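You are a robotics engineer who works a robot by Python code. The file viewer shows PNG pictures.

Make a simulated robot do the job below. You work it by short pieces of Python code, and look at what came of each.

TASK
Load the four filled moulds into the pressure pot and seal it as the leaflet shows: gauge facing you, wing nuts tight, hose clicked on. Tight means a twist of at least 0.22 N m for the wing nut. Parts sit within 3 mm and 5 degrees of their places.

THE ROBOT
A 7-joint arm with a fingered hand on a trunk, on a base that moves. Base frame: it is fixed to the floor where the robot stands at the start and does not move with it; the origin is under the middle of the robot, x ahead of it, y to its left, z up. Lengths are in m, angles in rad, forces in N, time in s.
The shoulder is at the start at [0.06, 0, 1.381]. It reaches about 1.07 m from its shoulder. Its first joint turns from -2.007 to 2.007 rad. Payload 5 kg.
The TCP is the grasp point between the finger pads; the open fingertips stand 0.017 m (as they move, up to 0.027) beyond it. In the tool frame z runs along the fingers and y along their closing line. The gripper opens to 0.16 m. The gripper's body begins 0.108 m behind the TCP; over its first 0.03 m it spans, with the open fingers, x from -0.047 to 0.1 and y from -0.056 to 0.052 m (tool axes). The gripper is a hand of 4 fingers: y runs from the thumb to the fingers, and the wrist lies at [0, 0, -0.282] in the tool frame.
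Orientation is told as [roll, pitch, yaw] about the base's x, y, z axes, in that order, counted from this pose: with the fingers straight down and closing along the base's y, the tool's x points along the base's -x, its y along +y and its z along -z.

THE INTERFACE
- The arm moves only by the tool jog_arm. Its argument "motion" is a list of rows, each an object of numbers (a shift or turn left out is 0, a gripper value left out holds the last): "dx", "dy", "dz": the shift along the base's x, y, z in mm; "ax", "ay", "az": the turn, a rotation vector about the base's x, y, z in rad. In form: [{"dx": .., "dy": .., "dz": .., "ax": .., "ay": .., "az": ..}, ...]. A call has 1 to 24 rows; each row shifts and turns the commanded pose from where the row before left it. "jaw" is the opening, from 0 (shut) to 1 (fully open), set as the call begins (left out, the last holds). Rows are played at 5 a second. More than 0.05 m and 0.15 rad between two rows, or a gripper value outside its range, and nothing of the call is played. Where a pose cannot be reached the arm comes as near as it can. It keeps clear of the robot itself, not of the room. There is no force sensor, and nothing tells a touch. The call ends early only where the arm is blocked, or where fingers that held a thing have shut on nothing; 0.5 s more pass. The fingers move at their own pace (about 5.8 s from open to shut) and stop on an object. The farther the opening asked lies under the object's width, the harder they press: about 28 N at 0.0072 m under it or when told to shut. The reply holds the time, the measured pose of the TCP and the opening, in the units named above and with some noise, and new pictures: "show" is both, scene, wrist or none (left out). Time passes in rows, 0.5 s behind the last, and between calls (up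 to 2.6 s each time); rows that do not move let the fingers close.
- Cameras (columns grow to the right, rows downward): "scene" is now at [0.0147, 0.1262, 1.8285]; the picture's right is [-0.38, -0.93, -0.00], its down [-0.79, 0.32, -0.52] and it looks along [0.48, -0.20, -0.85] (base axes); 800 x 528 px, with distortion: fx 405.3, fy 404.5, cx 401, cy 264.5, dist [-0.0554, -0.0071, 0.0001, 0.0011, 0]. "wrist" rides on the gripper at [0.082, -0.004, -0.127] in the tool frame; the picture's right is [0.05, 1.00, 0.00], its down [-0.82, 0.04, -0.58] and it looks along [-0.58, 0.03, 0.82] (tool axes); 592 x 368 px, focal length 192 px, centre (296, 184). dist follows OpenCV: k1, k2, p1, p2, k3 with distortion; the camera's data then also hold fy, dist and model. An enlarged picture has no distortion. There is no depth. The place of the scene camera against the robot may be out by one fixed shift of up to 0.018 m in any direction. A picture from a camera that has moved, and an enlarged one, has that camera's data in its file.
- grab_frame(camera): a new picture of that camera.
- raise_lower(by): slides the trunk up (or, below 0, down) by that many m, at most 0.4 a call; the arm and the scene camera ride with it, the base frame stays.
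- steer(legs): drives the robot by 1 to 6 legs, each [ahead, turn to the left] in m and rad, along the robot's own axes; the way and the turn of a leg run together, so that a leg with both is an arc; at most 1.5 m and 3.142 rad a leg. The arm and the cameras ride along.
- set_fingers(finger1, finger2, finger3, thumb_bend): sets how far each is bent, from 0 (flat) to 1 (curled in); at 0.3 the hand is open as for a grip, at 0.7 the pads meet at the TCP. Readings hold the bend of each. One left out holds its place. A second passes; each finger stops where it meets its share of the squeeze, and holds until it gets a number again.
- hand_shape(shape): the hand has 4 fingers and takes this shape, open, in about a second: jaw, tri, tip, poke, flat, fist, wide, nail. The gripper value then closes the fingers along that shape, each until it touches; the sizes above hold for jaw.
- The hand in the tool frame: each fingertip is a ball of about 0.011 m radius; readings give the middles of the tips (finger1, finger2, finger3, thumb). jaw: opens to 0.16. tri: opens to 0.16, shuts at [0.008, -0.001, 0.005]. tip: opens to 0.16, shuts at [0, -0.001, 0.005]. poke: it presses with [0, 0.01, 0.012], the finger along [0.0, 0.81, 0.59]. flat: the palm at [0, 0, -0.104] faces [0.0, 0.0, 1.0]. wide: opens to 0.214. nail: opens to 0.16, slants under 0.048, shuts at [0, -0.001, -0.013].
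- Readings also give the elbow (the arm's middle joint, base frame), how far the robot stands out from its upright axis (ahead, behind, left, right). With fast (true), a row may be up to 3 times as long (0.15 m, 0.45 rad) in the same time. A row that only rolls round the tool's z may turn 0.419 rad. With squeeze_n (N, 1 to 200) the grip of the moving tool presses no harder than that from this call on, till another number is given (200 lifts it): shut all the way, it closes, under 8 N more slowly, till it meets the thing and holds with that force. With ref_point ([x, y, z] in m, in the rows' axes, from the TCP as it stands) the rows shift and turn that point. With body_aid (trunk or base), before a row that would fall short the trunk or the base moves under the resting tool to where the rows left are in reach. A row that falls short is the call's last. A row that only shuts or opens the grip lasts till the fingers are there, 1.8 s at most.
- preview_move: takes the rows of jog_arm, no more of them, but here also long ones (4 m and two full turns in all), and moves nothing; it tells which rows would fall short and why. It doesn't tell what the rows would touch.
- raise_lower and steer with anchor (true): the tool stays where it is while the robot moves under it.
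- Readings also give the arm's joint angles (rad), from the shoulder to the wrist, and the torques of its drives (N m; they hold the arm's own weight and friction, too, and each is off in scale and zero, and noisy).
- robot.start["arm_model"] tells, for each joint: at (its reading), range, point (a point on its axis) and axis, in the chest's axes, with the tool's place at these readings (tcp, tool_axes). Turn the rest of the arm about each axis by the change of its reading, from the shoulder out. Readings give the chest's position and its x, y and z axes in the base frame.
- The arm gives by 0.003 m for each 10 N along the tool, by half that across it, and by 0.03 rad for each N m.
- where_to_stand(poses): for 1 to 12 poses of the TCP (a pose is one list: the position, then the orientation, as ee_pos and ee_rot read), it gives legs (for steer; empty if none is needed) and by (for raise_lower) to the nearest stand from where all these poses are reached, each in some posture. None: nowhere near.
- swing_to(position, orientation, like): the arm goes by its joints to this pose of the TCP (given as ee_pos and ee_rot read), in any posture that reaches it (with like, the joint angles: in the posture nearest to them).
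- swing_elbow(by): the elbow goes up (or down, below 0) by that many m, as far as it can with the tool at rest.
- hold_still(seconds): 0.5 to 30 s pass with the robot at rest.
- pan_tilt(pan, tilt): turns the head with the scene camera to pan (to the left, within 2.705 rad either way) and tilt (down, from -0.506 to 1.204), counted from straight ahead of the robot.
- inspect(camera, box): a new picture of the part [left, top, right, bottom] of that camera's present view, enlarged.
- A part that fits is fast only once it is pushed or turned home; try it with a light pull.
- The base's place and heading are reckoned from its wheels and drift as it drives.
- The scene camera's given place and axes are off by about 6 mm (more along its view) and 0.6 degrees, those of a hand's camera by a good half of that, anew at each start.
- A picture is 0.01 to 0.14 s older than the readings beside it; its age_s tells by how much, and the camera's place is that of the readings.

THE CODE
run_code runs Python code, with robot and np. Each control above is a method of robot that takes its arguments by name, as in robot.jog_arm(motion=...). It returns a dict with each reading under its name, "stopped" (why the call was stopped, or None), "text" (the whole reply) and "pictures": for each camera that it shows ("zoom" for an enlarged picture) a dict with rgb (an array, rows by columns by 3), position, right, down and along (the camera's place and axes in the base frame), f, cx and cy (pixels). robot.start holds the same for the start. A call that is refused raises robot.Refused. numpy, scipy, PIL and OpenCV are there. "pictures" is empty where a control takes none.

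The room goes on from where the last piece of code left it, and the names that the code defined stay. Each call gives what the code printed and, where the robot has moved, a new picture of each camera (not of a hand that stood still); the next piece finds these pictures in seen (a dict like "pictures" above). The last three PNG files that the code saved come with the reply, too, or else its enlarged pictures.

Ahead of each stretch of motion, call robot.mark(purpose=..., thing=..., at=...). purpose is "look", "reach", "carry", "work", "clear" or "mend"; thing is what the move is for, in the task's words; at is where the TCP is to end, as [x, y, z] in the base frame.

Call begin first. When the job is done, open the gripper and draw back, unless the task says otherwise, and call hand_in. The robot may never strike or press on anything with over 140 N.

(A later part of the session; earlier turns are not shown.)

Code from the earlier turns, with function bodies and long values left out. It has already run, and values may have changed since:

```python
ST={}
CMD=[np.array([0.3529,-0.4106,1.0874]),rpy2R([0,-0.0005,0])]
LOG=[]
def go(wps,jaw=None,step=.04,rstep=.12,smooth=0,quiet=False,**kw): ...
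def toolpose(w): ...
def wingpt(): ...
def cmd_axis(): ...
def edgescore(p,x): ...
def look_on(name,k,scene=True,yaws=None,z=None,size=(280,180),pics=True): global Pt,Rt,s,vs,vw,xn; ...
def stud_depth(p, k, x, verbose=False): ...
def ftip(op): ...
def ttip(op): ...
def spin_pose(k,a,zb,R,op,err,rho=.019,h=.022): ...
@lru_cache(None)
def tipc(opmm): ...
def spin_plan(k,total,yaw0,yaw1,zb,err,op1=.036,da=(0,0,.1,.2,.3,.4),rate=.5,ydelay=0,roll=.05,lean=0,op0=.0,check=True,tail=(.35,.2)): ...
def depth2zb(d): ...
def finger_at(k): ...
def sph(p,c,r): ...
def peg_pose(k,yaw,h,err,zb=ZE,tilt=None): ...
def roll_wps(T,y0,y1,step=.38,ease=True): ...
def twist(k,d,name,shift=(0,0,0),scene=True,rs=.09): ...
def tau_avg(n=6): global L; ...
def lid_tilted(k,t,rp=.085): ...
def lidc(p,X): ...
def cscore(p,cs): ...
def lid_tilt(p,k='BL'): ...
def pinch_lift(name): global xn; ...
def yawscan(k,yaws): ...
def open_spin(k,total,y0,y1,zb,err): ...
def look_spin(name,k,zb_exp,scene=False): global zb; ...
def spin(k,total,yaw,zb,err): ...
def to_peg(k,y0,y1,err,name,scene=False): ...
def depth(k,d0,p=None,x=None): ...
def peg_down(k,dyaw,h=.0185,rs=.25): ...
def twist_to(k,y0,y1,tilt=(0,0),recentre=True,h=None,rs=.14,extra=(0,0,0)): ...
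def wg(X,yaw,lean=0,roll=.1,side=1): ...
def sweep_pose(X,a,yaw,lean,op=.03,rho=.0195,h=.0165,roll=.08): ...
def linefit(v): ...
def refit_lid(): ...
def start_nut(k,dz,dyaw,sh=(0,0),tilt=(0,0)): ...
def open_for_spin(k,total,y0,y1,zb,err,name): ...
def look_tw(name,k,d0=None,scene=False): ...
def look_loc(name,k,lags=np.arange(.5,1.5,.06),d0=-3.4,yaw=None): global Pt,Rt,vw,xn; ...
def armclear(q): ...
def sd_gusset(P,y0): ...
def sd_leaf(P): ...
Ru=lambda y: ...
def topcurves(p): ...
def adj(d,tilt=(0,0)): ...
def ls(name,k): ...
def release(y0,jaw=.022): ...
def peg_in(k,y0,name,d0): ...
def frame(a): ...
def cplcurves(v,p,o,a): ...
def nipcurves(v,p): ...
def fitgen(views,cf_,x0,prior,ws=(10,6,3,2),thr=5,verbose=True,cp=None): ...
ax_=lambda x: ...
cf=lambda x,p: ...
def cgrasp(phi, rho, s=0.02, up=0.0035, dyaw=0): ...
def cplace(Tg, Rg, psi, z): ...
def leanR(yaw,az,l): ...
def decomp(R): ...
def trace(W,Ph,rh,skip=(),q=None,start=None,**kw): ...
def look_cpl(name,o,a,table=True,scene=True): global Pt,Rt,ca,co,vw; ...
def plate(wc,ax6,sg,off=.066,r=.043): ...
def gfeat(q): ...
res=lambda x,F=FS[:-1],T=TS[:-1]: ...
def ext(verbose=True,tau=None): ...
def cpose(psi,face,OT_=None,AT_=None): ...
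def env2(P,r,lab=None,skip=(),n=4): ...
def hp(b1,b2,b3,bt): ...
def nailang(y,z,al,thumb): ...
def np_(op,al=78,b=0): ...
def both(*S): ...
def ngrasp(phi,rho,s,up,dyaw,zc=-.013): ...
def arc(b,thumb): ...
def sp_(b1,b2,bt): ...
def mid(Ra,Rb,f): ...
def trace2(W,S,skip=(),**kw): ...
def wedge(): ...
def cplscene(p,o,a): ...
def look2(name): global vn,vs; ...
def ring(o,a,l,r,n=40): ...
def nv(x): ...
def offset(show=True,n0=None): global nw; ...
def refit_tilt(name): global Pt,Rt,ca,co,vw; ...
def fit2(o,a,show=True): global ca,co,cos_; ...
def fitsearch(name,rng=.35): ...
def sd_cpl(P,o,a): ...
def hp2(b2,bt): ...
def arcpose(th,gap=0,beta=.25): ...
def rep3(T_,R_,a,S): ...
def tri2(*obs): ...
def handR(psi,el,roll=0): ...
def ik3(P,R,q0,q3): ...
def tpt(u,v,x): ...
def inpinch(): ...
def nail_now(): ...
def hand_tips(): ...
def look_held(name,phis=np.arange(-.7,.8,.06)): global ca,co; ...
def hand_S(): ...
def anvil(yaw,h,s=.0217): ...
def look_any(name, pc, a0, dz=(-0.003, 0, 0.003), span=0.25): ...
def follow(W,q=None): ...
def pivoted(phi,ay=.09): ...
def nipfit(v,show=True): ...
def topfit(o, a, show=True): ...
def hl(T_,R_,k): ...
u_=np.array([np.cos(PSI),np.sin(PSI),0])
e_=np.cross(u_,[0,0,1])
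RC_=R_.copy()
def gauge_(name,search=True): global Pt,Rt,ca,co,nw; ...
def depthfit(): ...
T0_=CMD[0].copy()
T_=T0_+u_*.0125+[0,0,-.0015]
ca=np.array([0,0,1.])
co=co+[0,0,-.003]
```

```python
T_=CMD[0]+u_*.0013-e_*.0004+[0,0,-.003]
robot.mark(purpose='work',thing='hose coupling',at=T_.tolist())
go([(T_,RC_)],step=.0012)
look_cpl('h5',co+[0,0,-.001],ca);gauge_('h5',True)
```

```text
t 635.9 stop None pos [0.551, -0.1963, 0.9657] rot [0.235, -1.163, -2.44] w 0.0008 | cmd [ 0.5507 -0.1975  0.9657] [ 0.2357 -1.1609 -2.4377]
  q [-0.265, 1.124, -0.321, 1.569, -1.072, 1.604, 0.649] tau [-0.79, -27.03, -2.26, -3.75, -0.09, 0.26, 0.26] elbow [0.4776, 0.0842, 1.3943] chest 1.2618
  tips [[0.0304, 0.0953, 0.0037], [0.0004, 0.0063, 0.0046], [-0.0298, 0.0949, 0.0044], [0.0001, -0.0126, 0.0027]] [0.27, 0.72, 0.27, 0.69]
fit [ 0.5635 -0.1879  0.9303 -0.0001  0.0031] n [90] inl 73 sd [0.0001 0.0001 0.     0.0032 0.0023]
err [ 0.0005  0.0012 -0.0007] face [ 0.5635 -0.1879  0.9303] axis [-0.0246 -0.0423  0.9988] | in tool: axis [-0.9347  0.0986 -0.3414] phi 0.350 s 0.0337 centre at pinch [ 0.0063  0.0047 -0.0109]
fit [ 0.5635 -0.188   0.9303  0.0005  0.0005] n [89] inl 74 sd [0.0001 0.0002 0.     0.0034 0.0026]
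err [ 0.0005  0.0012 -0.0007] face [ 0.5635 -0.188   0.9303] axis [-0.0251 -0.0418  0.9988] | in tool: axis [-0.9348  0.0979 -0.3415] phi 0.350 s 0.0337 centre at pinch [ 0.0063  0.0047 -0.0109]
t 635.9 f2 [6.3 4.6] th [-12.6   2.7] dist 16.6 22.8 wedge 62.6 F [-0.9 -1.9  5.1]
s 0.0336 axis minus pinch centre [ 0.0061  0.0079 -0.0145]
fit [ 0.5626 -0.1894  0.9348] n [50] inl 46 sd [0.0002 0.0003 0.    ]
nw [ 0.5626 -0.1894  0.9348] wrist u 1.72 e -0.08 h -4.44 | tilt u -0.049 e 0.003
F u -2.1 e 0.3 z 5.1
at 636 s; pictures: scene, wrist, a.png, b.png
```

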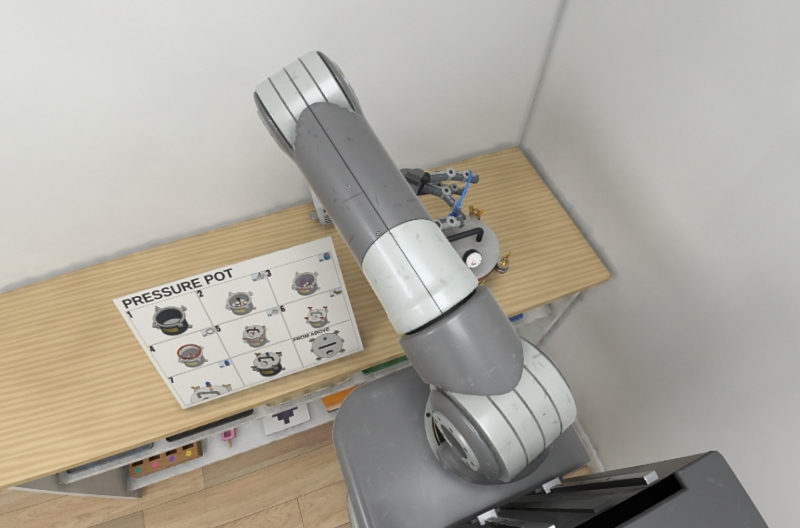

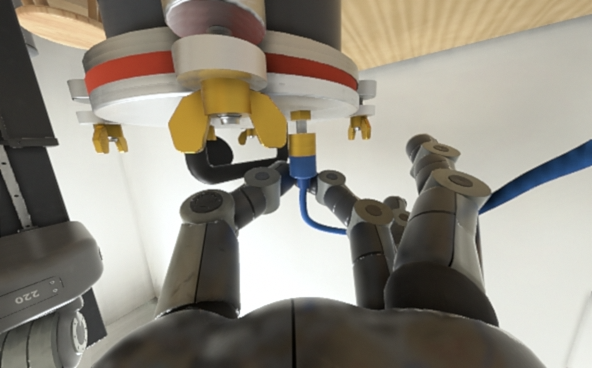

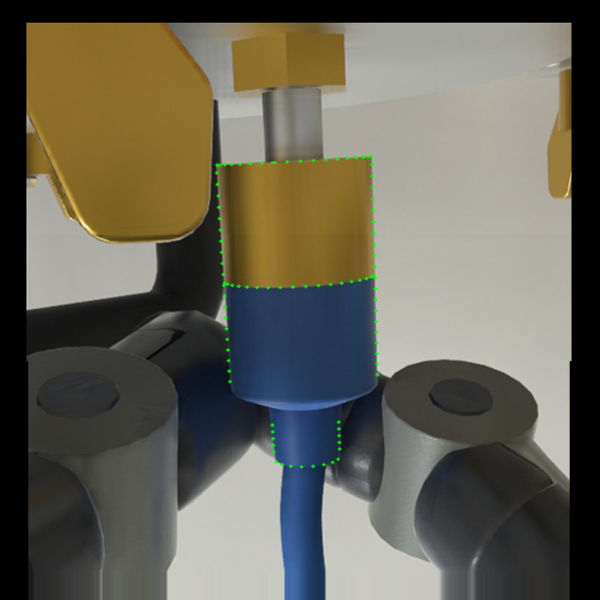

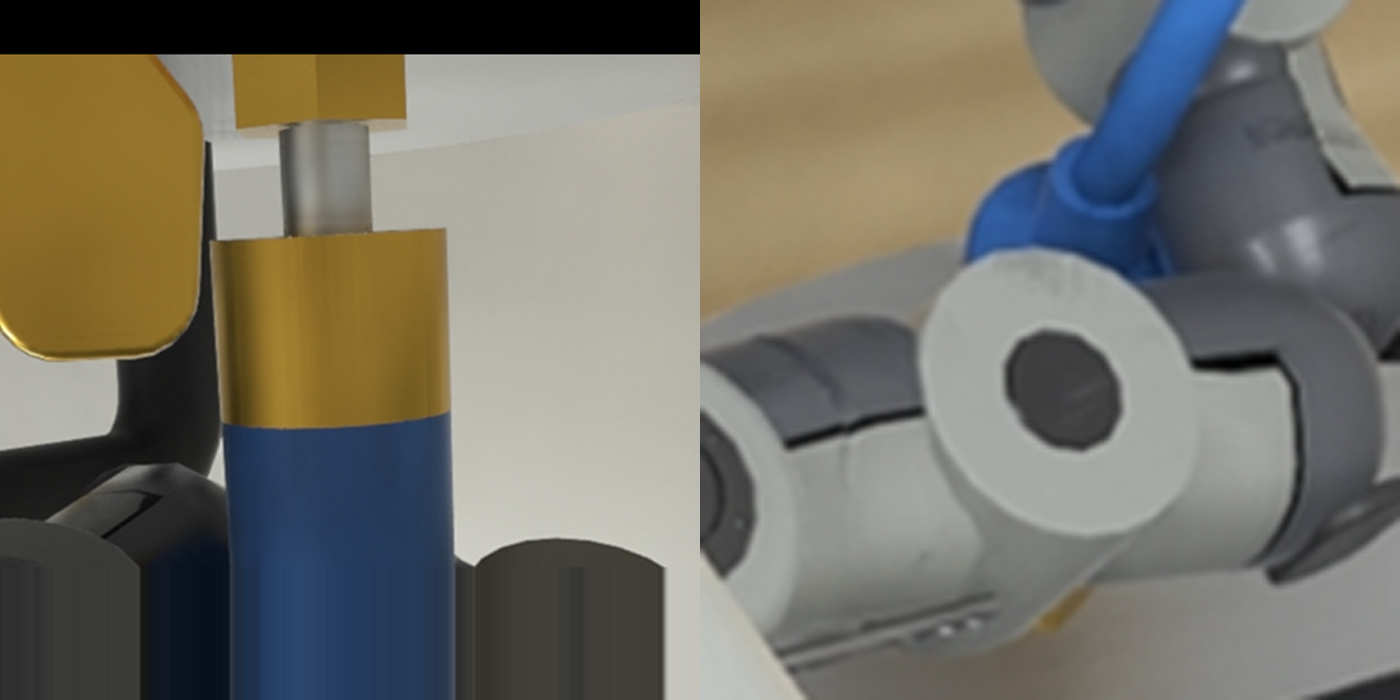

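```python
T_=CMD[0]+u_*.0011+[0,0,-.003]
robot.mark(purpose='work',thing='hose coupling',at=T_.tolist())
go([(T_,RC_)],step=.0012)
gauge_('h6',True)
```

```text
t 636.8 stop None pos [0.5496, -0.1951, 0.9641] rot [0.237, -1.163, -2.441] w 0.0008 | cmd [ 0.5513 -0.1966  0.9627] [ 0.2357 -1.1609 -2.4377]
  q [-0.265, 1.129, -0.321, 1.562, -1.07, 1.607, 0.648] tau [-1.21, -26.73, -2.58, -4.18, -0.01, 0.28, 0.21] elbow [0.4741, 0.083, 1.3926] chest 1.2617
  tips [[0.0304, 0.0953, 0.0037], [0.0, 0.0062, 0.005], [-0.0298, 0.0949, 0.0044], [0.0001, -0.0126, 0.0027]] [0.27, 0.72, 0.27, 0.69]
fit [ 0.5644 -0.1896  0.9286 -0.0577  0.0367] n [89] inl 81 sd [0.0001 0.0001 0.     0.0031 0.0023]
err [0.0017 0.0001 0.0009] face [ 0.5644 -0.1896  0.9286] axis [0.0065 0.0004 1.    ] | in tool: axis [-0.9156  0.0988 -0.3897] phi 0.402 s 0.0330 centre at pinch [ 0.0071  0.0048 -0.0105]
t 636.8 f2 [6.2 5. ] th [-12.6   2.7] dist 17.2 22.9 wedge 63.0 F [-1.1 -2.3  5.2]
s 0.0331 axis minus pinch centre [ 0.007   0.008  -0.0144]
fit [ 0.5637 -0.1908  0.9352] n [47] inl 42 sd [0.0002 0.0003 0.    ]
nw [ 0.5637 -0.1908  0.9352] wrist u 1.39 e -0.08 h -6.66 | tilt u 0.004 e 0.005
F u -2.5 e 0.4 z 5.2
at 637 s; pictures: scene, wrist, a.png, b.png
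```

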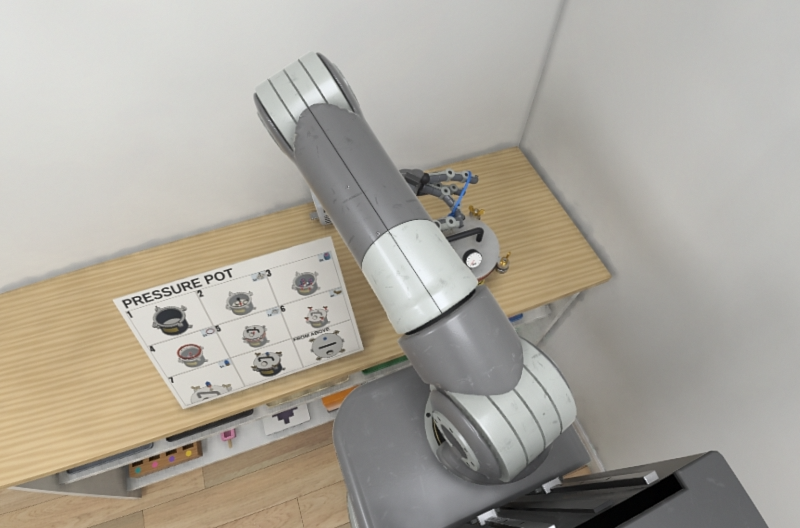

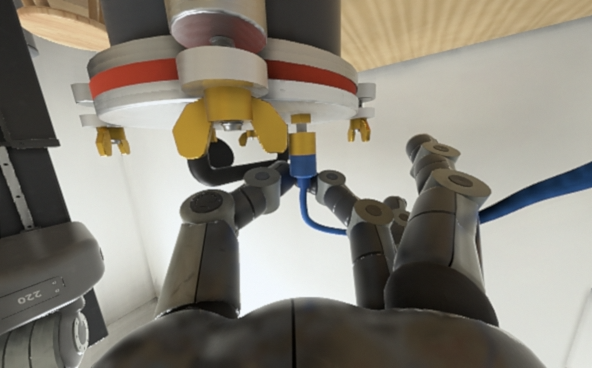

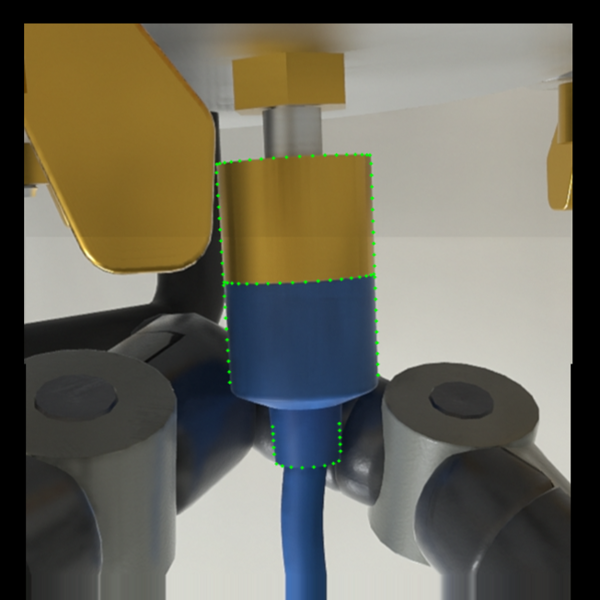

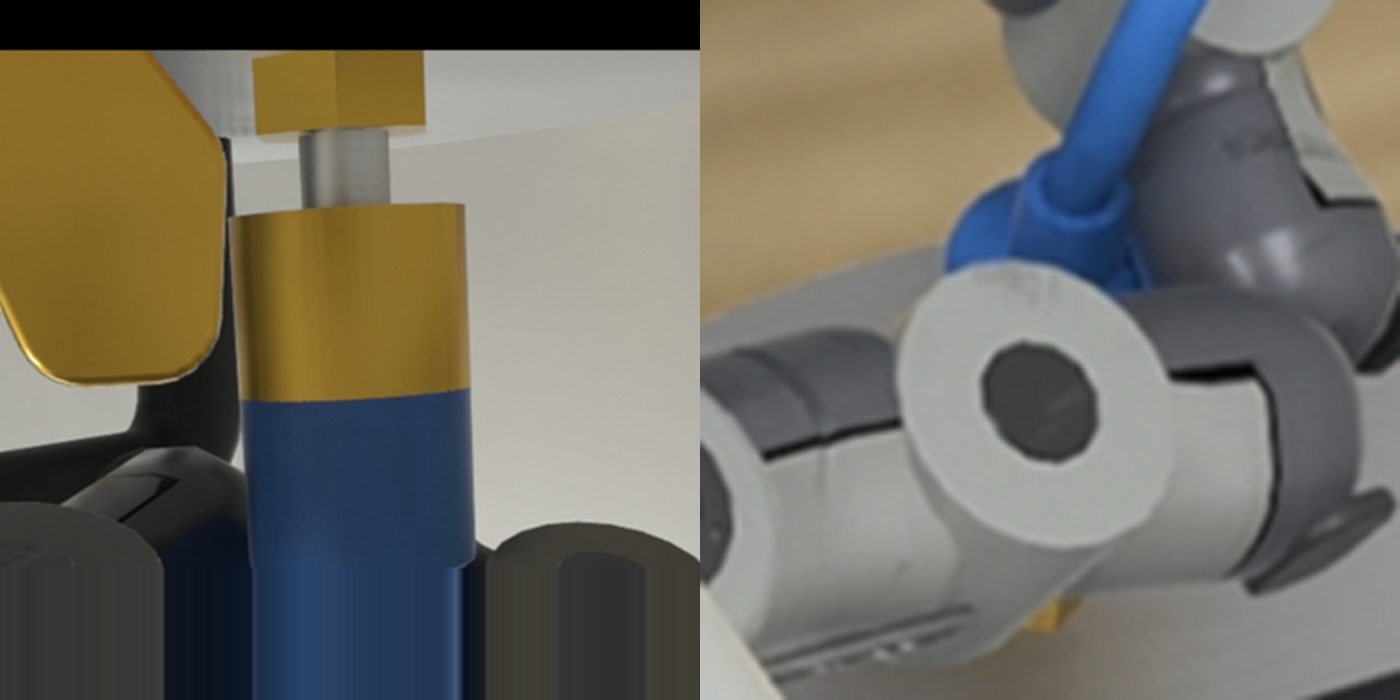

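```python
T_=CMD[0]+[0,0,-.004]
robot.mark(purpose='work',thing='hose coupling',at=T_.tolist())
go([(T_,RC_)],step=.0014)
gauge_('h7',True)
```

```text
t 637.9 stop None pos [0.5495, -0.1976, 0.9609] rot [0.248, -1.161, -2.457] w 0.0008 | cmd [ 0.5513 -0.1966  0.9587] [ 0.2357 -1.1609 -2.4377]
  q [-0.25, 1.136, -0.305, 1.557, -1.086, 1.613, 0.66] tau [-1.96, -25.25, 1.84, -4.31, 1.65, -0.78, 0.34] elbow [0.4796, 0.0796, 1.3895] chest 1.2609
  tips [[0.0304, 0.0953, 0.0037], [0.0, 0.0062, 0.005], [-0.0298, 0.0949, 0.0044], [0.0001, -0.0126, 0.0027]] [0.27, 0.72, 0.27, 0.69]
fit [ 0.5637 -0.1898  0.9273 -0.0656  0.0183] n [89] inl 75 sd [0.0001 0.0002 0.     0.0033 0.0023]
err [ 0.0005 -0.0022  0.0019] face [ 0.5637 -0.1898  0.9273] axis [-0.0144 -0.0614  0.998 ] | in tool: axis [-0.9359  0.1239 -0.3299] phi 0.339 s 0.0323 centre at pinch [ 0.0062  0.0047 -0.0109]
t 637.9 f2 [6.2 5. ] th [-12.6   2.7] dist 17.2 22.8 wedge 63.0 F [-2.  -5.3 14.1]
s 0.0322 axis minus pinch centre [ 0.0063  0.0079 -0.0148]
fit [ 0.5632 -0.1908  0.9357] n [44] inl 39 sd [0.0002 0.0003 0.    ]
nw [ 0.5632 -0.1908  0.9357] wrist u 1.15 e -0.11 h -8.37 | tilt u -0.059 e 0.023
F u -5.5 e 1.4 z 14.1
at 638 s; pictures: scene, wrist, a.png, b.png
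```

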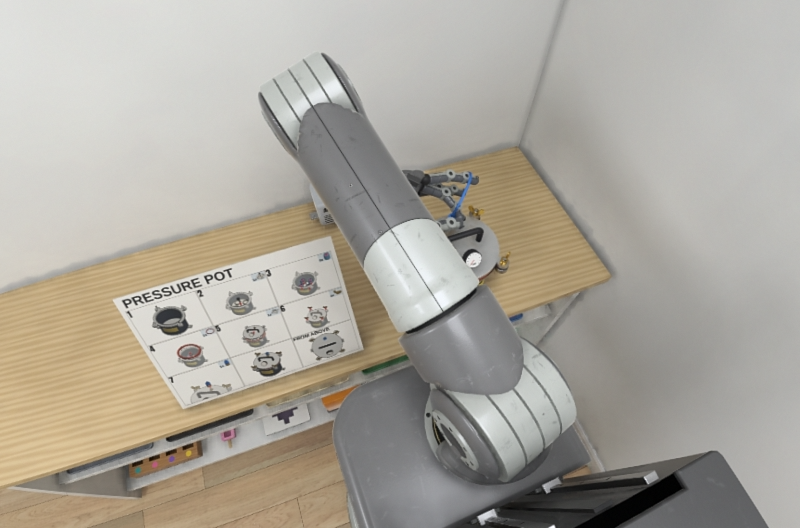

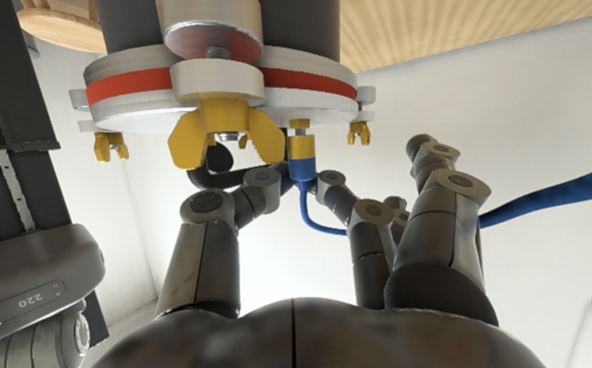

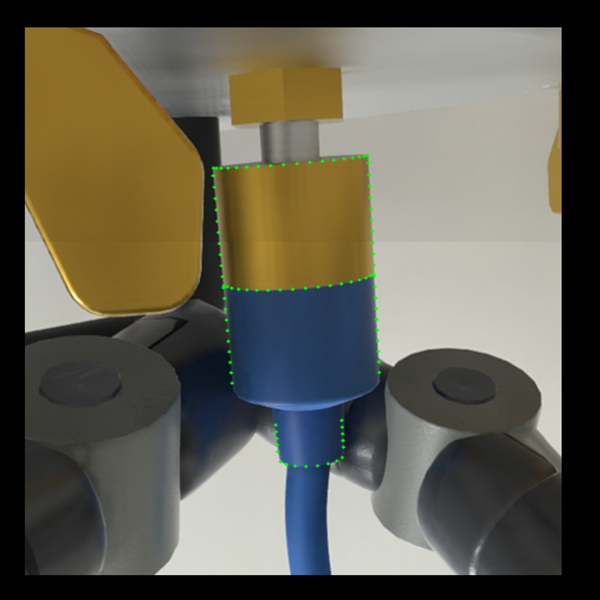

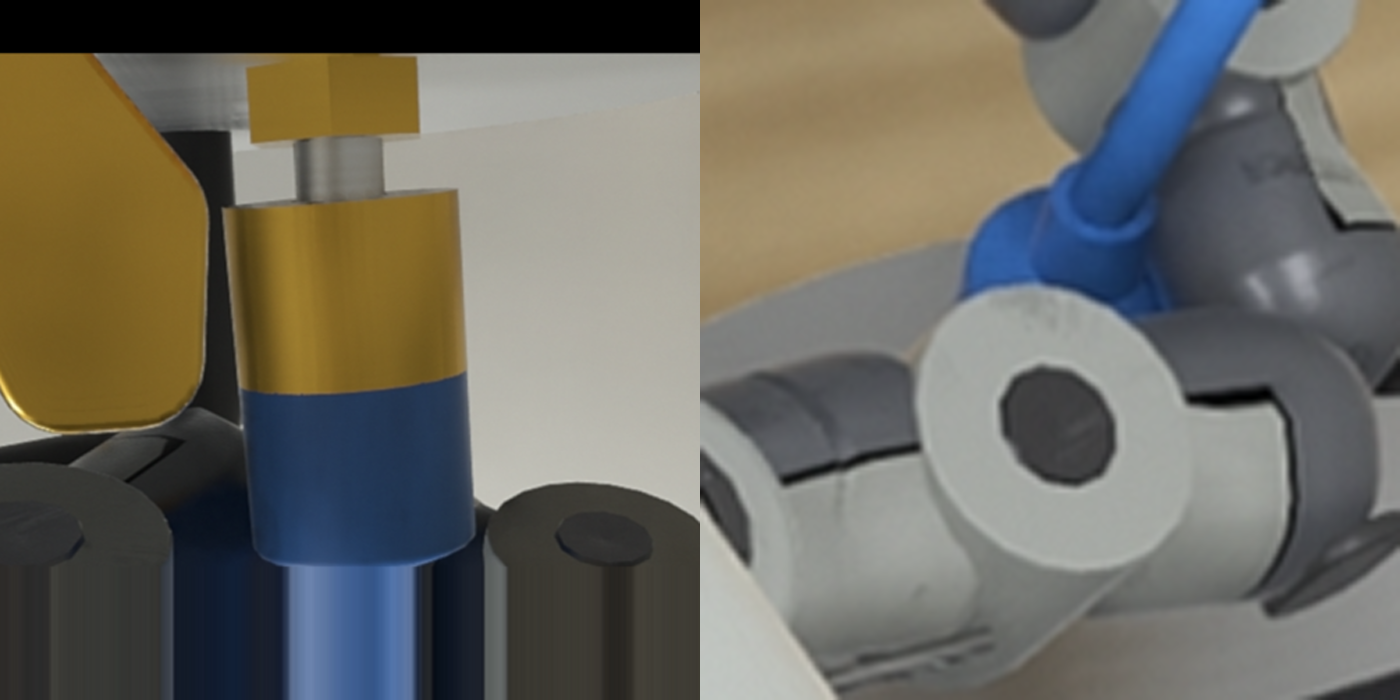

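```python
T_=CMD[0]+u_*.002-e_*.0006+[0,0,-.0025]
robot.mark(purpose='work',thing='hose coupling',at=T_.tolist())
go([(T_,RC_)],step=.0012)
gauge_('h8',True)
```

```text
t 638.6 stop None pos [0.5513, -0.1961, 0.9588] rot [0.247, -1.159, -2.455] w 0.0006 | cmd [ 0.552  -0.1946  0.9562] [ 0.2357 -1.1609 -2.4377]
  q [-0.253, 1.14, -0.304, 1.553, -1.084, 1.613, 0.661] tau [-2.57, -25.97, 1.13, -3.49, 1.37, 0.14, 0.32] elbow [0.4778, 0.0801, 1.3875] chest 1.2608
  tips [[0.0304, 0.0953, 0.0037], [0.0, 0.0062, 0.005], [-0.0298, 0.0949, 0.0044], [0.0001, -0.0126, 0.0027]] [0.27, 0.72, 0.27, 0.69]
fit [ 0.5635 -0.1892  0.9254 -0.0009 -0.0321] n [94] inl 88 sd [0.0001 0.0001 0.     0.0029 0.0022]
err [ 0.0005 -0.0017  0.0009] face [ 0.5635 -0.1892  0.9254] axis [0.0364 0.0689 0.997 ] | in tool: axis [-0.8858  0.0847 -0.4564] phi 0.476 s 0.0284 centre at pinch [ 0.0091  0.0037 -0.0119]
t 638.6 f2 [6.2 5. ] th [-12.6   2.7] dist 19.3 23.7 wedge 64.5 F [-0.5 -6.2  9.6]
s 0.0286 axis minus pinch centre [ 0.0088  0.0069 -0.0159]
fit [ 0.5629 -0.1902  0.9343] n [39] inl 39 sd [0.0002 0.0003 0.    ]
nw [ 0.5629 -0.1902  0.9343] wrist u 1.15 e -0.09 h -8.86 | tilt u 0.077 e -0.010
F u -5.4 e 3.2 z 9.6
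at 639 s; pictures: scene, wrist, a.png, b.png
```

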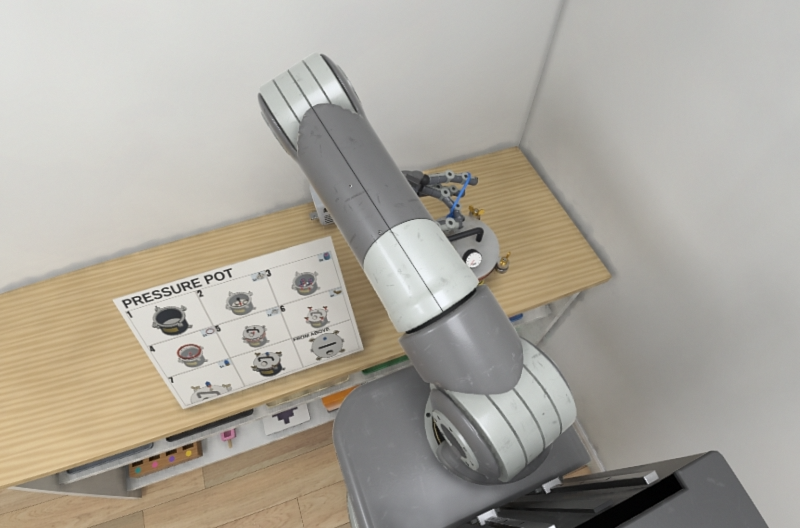

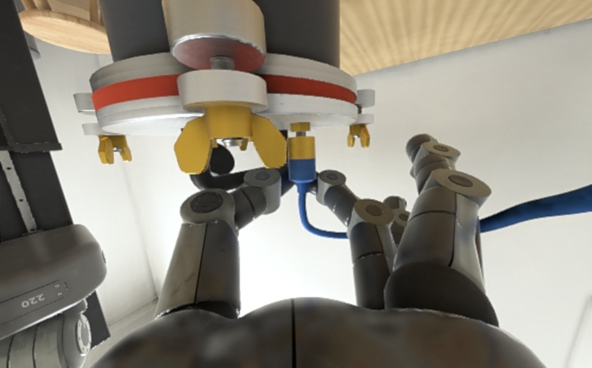

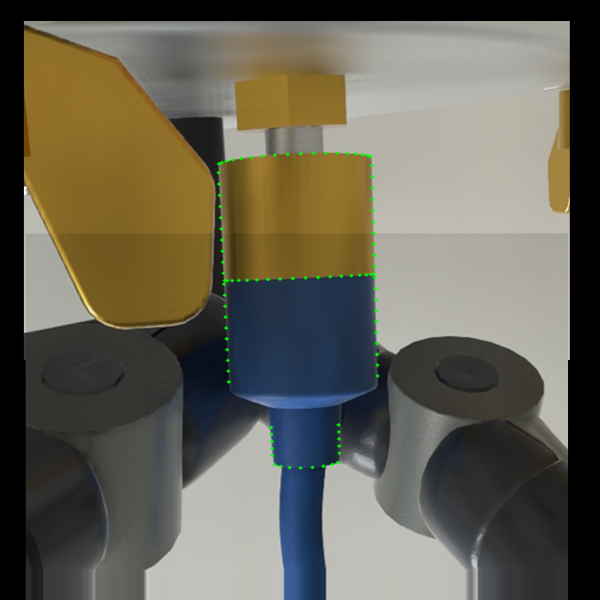

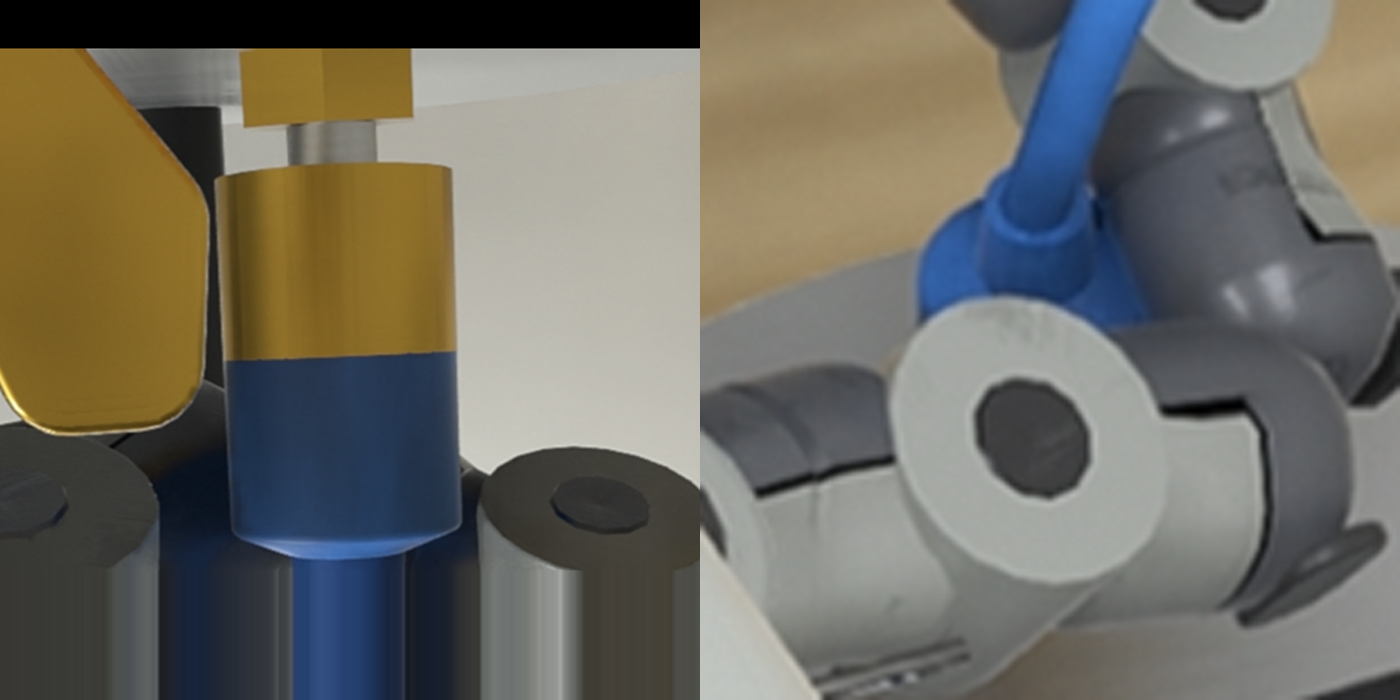

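```python
# coupling axis in commanded-pose terms, from the lightly loaded states
for k,Tc in (('h3',None),('h4',None),('h5',None),('h6',None),('h7',None),('h8',None)):
    print(k,ST[k]['T'][0],ST[k]['c'][0])
for lg in LOG[-12:]:
    w=lg['w'];print(np.round(1e3*(toolpose(w)[0]-lg['cmd'][0]),1),np.round(1e3*(np.array(lg['L']['ee_pos'])-lg['cmd'][0]),1))
AX=np.mean([ST[k]['c'][0] for k in('h3','h4','h5','h6','h7','h8')],0);print(AX)
for lg in LOG[-70:]:
    l=lg['L']
    if l.get('shape')=='tip': print(l['clock'],l['fingertips'][1],l['fingertips'][3],[v for k,v in l.items() if 'width' in k or 'open' in k])
```

```text
h3 [ 0.5443 -0.2071  0.9686] [ 0.5639 -0.1894  0.9325]
h4 [ 0.5514 -0.1987  0.9671] [ 0.5633 -0.1901  0.9313]
h5 [ 0.5512 -0.1963  0.9651] [ 0.5635 -0.188   0.9303]
h6 [ 0.5531 -0.1965  0.9636] [ 0.5644 -0.1896  0.9286]
h7 [ 0.5518 -0.1988  0.9606] [ 0.5637 -0.1898  0.9273]
h8 [ 0.5525 -0.1963  0.9571] [ 0.5635 -0.1892  0.9254]
[ 2.   0.3 -3.5] [ 0.4  2.6 -2.5]
[ 2.3 -0.5 -2.1] [-0.7 -1.4 -0. ]
[ 0.6 -2.4 -0.1] [-0.5 -1.1 -1. ]
[ 1.1  1.8 -0.6] [1.7 1.2 1. ]
[3.  0.6 1. ] [1.6 0.9 0.8]
[ 0.6  0.8 -0.2] [-0.3  1.4  1. ]
[ 1.2  1.9 -1.7] [-1.1  2.7 -0.2]
[ 1.1  0.1 -1.6] [ 0.1  0.3 -0.8]
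[ 0.5  1.3 -0.7] [ 0.3  1.2 -0. ]
[1.5 0.1 1. ] [-1.7  1.5  1.4]
[ 0.5 -2.2  1.9] [-1.8 -1.   2.2]
[ 0.5 -1.7  0.9] [-0.7 -1.5  2.6]
[ 0.5637 -0.1894  0.9292]
462.4 [-0.0004, 0.0205, 0.0057] [0.0006, -0.0219, 0.0041] [0.0181]
463.0 [-0.0004, 0.0205, 0.0057] [0.0006, -0.0219, 0.0041] [0.0181]
464.6 [0.0001, 0.0179, 0.0064] [-0.0004, -0.0203, 0.0048] [0.0151]
466.3 [0.0006, 0.0196, 0.0077] [0.0003, -0.0221, 0.0051] [0.015]
467.8 [0.0006, 0.0196, 0.0077] [0.0, -0.0217, 0.0035] [0.0164]
469.7 [-0.0008, 0.0192, 0.0057] [0.0, -0.0217, 0.0035] [0.0184]
474.5 [0.0002, 0.0281, 0.0061] [0.0, -0.0316, 0.004] [0.0369]
476.5 [0.0004, 0.0261, 0.0063] [0.001, -0.0282, 0.0039] [0.0309]
477.2 [0.0004, 0.0261, 0.0063] [0.0003, -0.0288, 0.0043] [0.0318]
478.9 [0.0001, 0.0151, 0.006] [-0.0012, -0.0196, 0.0049] [0.0137]
480.5 [0.0, 0.0155, 0.0058] [0.0, -0.0205, 0.0039] [0.0128]
482.2 [0.0002, 0.0081, 0.0065] [0.0005, -0.0131, 0.0047] [0.0]
597.5 [0.0004, 0.0252, 0.0055] [-0.0004, -0.027, 0.0043] [0.0294]
599.6 [0.0004, 0.0252, 0.0055] [-0.0004, -0.027, 0.0043] [0.0294]
601.4 [0.0004, 0.0252, 0.0055] [-0.0004, -0.027, 0.0043] [0.0294]
602.9 [-0.001, 0.016, 0.0066] [-0.0002, -0.0196, 0.0039] [0.016]
604.4 [-0.001, 0.016, 0.0066] [-0.0002, -0.0196, 0.0039] [0.016]
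607.7 [-0.001, 0.016, 0.0066] [-0.0002, -0.0196, 0.0039] [0.016]
611.3 [-0.001, 0.016, 0.0066] [-0.0002, -0.0196, 0.0039] [0.0158]
612.7 [-0.001, 0.016, 0.0066] [-0.0002, -0.0196, 0.0039] [0.0158]
613.5 [-0.0005, 0.0157, 0.0043] [0.0001, -0.0193, 0.0029] [0.0164]
614.7 [-0.0003, 0.0169, 0.006] [0.0005, -0.0213, 0.0043] [0.0154]
617.0 [-0.0002, 0.0156, 0.0061] [0.0003, -0.0195, 0.0038] [0.0147]
621.5 [-0.0002, 0.0156, 0.0061] [0.0003, -0.0194, 0.0044] [0.0138]
623.3 [-0.0002, 0.0156, 0.0061] [-0.0003, -0.0188, 0.0027] [0.0137]
625.0 [-0.0002, 0.0156, 0.0061] [-0.0002, -0.0191, 0.004] [0.0132]
626.0 [-0.0002, 0.0156, 0.0061] [-0.0009, -0.0177, 0.0023] [0.0125]
627.9 [0.0, 0.0054, 0.0043] [0.0001, -0.0126, 0.0027] [0.0005]
630.8 [0.0, 0.0054, 0.0043] [0.0001, -0.0126, 0.0027] [0.0005]
631.9 [0.0, 0.0054, 0.0043] [0.0001, -0.0126, 0.0027] [0.0005]
633.0 [0.0004, 0.0063, 0.0046] [0.0001, -0.0126, 0.0027] [0.0005]
635.0 [0.0004, 0.0063, 0.0046] [0.0001, -0.0126, 0.0027] [0.0008]
635.9 [0.0004, 0.0063, 0.0046] [0.0001, -0.0126, 0.0027] [0.0008]
636.8 [0.0, 0.0062, 0.005] [0.0001, -0.0126, 0.0027] [0.0008]
637.9 [0.0, 0.0062, 0.005] [0.0001, -0.0126, 0.0027] [0.0008]
638.6 [0.0, 0.0062, 0.005] [0.0001, -0.0126, 0.0027] [0.0006]
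at 639 s; pictures: none, as the robot has not moved
```

```python
pt=np.array([0,-.002,.0048])
TN=np.array([.5621,-.1908,.969])-RC_@pt;T0_=CMD[0].copy();dd=TN-T0_;print(TN,dd@u_,dd@e_,dd[2])
W=[(T0_-u_*.0025+e_*.001+[0,0,.005],RC_,.002),(T0_+e_*.004+[0,0,.013],RC_,.004),(TN,RC_,.004)]
So=hp(.27,.655,.27,.655);print(So[0][35],So[0][71]);trace2(W,So,step=.004)
robot.mark(purpose='reach',thing='hose coupling',at=TN.tolist())
go(W,jaw=.125,step=.004)
look_cpl('h9',co,np.array([0,0,1.]));gauge_('h9',True)
```

```text
[ 0.5662 -0.1884  0.971 ] 0.013246874771743782 0.008096160044678745 0.014815563847875302
[0.    0.02  0.006] [ 0.    -0.022  0.004]
0 [ 0.552 -0.195  0.956] [(3, 'handle', 'd4.1.3'), (19, 'nipple', 'd2.2.5')] 68 [-0.25  1.15 -0.3   1.55 -1.08  1.61  0.66] 
1 [ 0.552 -0.195  0.958] [(3, 'handle', 'd4.1.4'), (21, 'nipple', 'd2.2.5')] 69 [-0.25  1.14 -0.3   1.55 -1.08  1.61  0.66] 
2 [ 0.552 -0.196  0.96 ] [(3, 'handle', 'd4.2.1'), (23, 'nipple', 'd2.2.5')] 70 [-0.25  1.14 -0.3   1.55 -1.08  1.61  0.66] 
3 [ 0.551 -0.197  0.961] [(3, 'handle', 'd4.2.2'), (24, 'nipple', 'd2.2.5')] 72 [-0.25  1.13 -0.3   1.56 -1.09  1.61  0.66] 
4 [ 0.553 -0.197  0.964] [(5, 'handle', 'd4.2.4'), (26, 'nipple', 'd4.2.5')] 74 [-0.25  1.13 -0.31  1.55 -1.09  1.62  0.65] 
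5 [ 0.554 -0.197  0.967] [(7, 'handle', 'd4.2.5'), (27, 'nipple', 'd4.2.5')] 76 [-0.25  1.13 -0.31  1.55 -1.09  1.62  0.64] 
6 [ 0.555 -0.197  0.969] [(9, 'handle', 'd4.2.5'), (28, 'nipple', 'd4.2.5')] 78 [-0.25  1.12 -0.31  1.55 -1.09  1.62  0.64] 
7 [ 0.558 -0.195  0.97 ] [(11, 'handle', 'd4.2.5'), (27, 'nipple', 'd4.2.5')] 79 [-0.26  1.13 -0.31  1.54 -1.09  1.63  0.63] 
8 [ 0.561 -0.193  0.97 ] [(14, 'handle', 'd4.2.5'), (26, 'nipple', 'd4.2.5')] 80 [-0.26  1.13 -0.31  1.53 -1.09  1.64  0.62] 
9 [ 0.563 -0.191  0.971] [(17, 'handle', 'd4.2.5'), (26, 'nipple', 'd4.2.5')] 80 [-0.26  1.13 -0.31  1.52 -1.09  1.65  0.61] 
10 [ 0.566 -0.188  0.971] [(19, 'handle', 'd4.2.5'), (26, 'nipple', 'd4.2.5')] 81 [-0.26  1.14 -0.31  1.51 -1.09  1.66  0.6 ] 
t 641.0 stop None pos [0.5665, -0.1862, 0.9702] rot [0.23, -1.163, -2.435] w 0.0198 | cmd [ 0.5662 -0.1884  0.971 ] [ 0.2357 -1.1609 -2.4377]
  q [-0.265, 1.134, -0.311, 1.515, -1.087, 1.662, 0.606] tau [-0.55, -29.97, -6.46, -5.33, -2.11, 0.43, 0.33] elbow [0.4809, 0.0846, 1.3886] chest 1.2619
  tips [[0.0302, 0.1237, -0.0153], [0.0003, 0.021, 0.0075], [-0.0299, 0.1247, -0.0151], [0.0004, -0.0226, 0.0041]] [0.02, 0.65, 0.0, 0.65]
fit [ 0.5629 -0.19    0.9273 -0.0817 -0.1936] n [93] inl 75 sd [0.0001 0.0001 0.     0.0035 0.0027]
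err [ 0.     -0.0001 -0.0014] face [ 0.5629 -0.19    0.9273] axis [ 0.1895 -0.0799  0.9786] | in tool: axis [-0.8611  0.2879 -0.4192] phi 0.453 s 0.0398 centre at pinch [0.0031 0.0058 0.0027]
fit [ 0.5629 -0.19    0.9273  0.0001 -0.0002] n [93] inl 76 sd [0.0001 0.0001 0.     0.0034 0.0026]
err [ 0.     -0.0001 -0.0014] face [ 0.5629 -0.19    0.9273] axis [ 0.1896 -0.0798  0.9786] | in tool: axis [-0.861   0.288  -0.4193] phi 0.453 s 0.0399 centre at pinch [0.0031 0.0058 0.0026]
t 641.0 f2 [21.   7.5] th [-22.6   4.1] dist 15.5 27.9 wedge 13.2 F [-3.   1.3 -2.7]
s 0.0390 axis minus pinch centre [ 0.0035  0.0064 -0.0028]
fit [ 0.5623 -0.1914  0.9349] n [45] inl 43 sd [0.0002 0.0003 0.0001]
nw [ 0.5623 -0.1914  0.9349] wrist u 1.53 e -0.37 h -7.65 | tilt u 0.043 e 0.201
F u -0.7 e -3.2 z -2.7
at 641 s; pictures: scene, wrist, a.png, b.png
```

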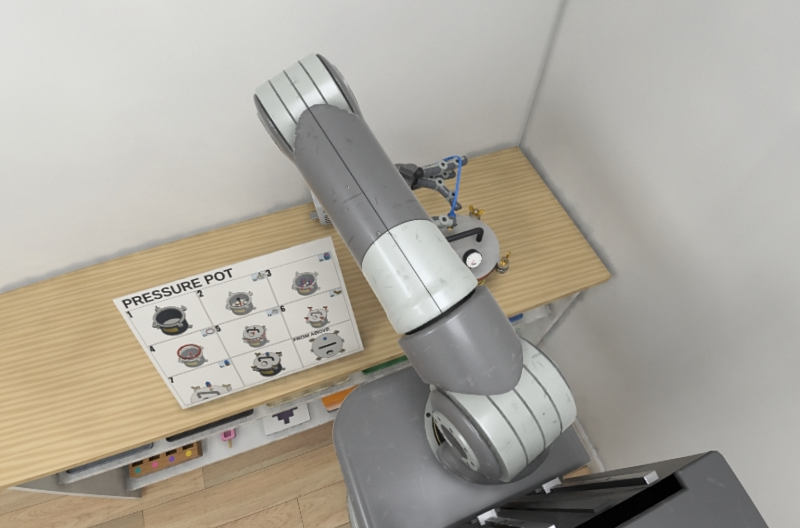

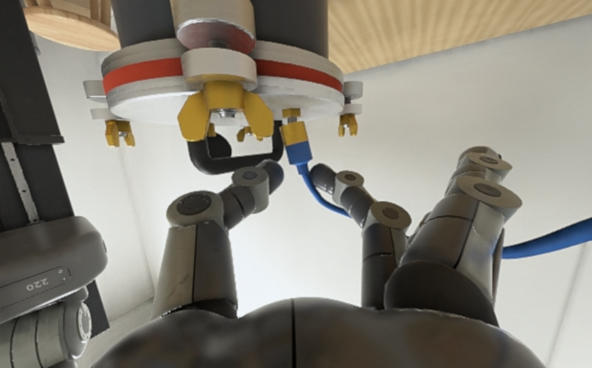

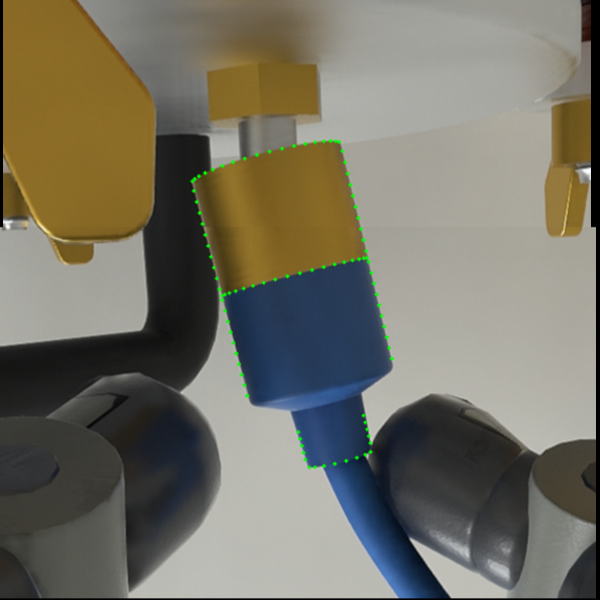

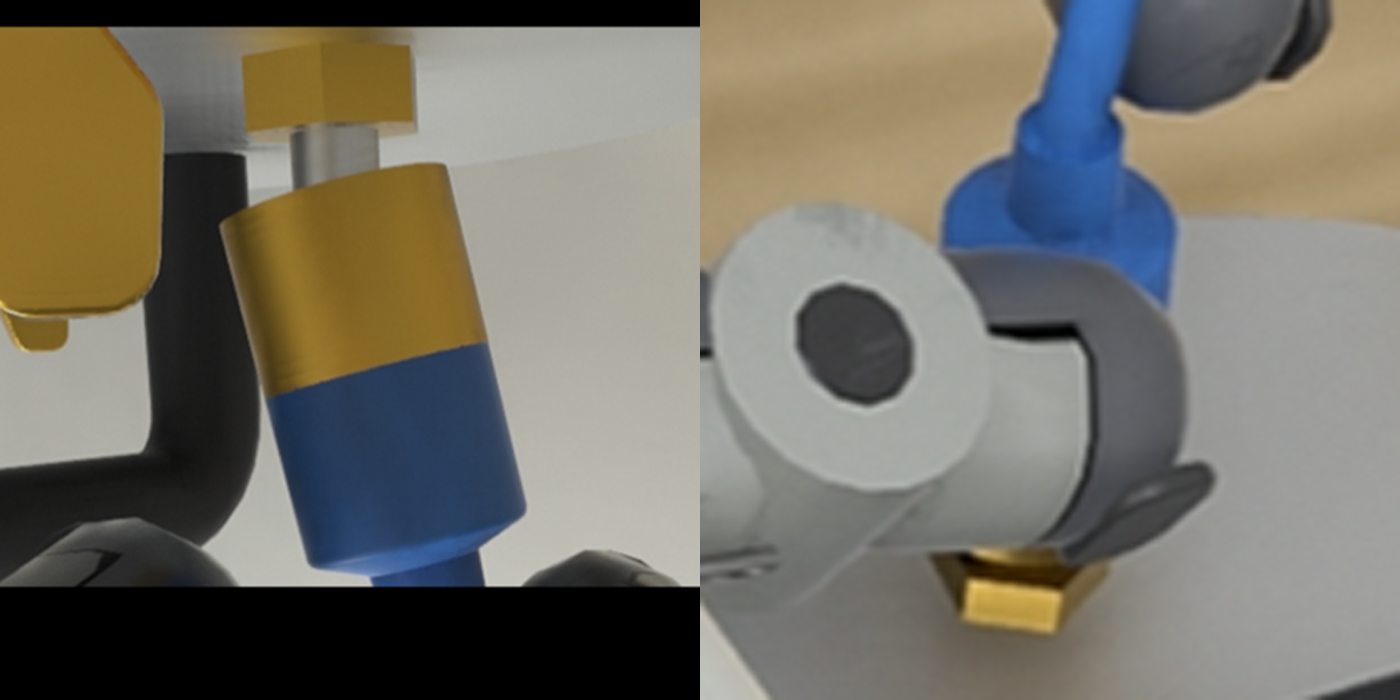

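```python
T_=CMD[0]+u_*.004+[0,0,-.0005]
robot.mark(purpose='reach',thing='hose coupling',at=T_.tolist())
go([(T_,RC_)],jaw=.085,step=.002)
gauge_('h10',True)
```

```text
t 642.1 stop None pos [0.5687, -0.1841, 0.9701] rot [0.233, -1.163, -2.437] w 0.0136 | cmd [ 0.5685 -0.1851  0.9705] [ 0.2357 -1.1609 -2.4377]
  q [-0.269, 1.138, -0.311, 1.503, -1.087, 1.672, 0.599] tau [0.02, -29.59, -5.47, -4.61, -1.39, 0.5, 0.4] elbow [0.4764, 0.0845, 1.3908] chest 1.2619
  tips [[0.0307, 0.1229, -0.0128], [-0.0004, 0.0183, 0.0054], [-0.0302, 0.1173, -0.0095], [0.0001, -0.0203, 0.0036]] [0.02, 0.66, 0.06, 0.67]
fit [ 0.5651 -0.1895  0.9281  0.0396 -0.0058] n [92] inl 78 sd [0.0001 0.0001 0.     0.0035 0.0028]
err [ 0.0028  0.0005 -0.0001] face [ 0.5651 -0.1895  0.9281] axis [ 0.1475 -0.0071  0.989 ] | in tool: axis [-0.8643  0.2112 -0.4566] phi 0.486 s 0.0405 centre at pinch [0.0007 0.0027 0.0049]
t 642.1 f2 [18.3  5.4] th [-20.3   3.6] dist 15.1 22.7 wedge 0.8 F [-1.5  0.8 -0.5]
s 0.0406 axis minus pinch centre [0.0007 0.0037 0.0003]
fit [ 0.5644 -0.1908  0.9355] n [45] inl 43 sd [0.0003 0.0003 0.0001]
nw [ 0.5644 -0.1908  0.9355] wrist u 1.47 e -0.17 h -7.43 | tilt u 0.079 e 0.125
F u -0.2 e -1.6 z -0.5
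at 642 s; pictures: scene, wrist, a.png, b.png
```

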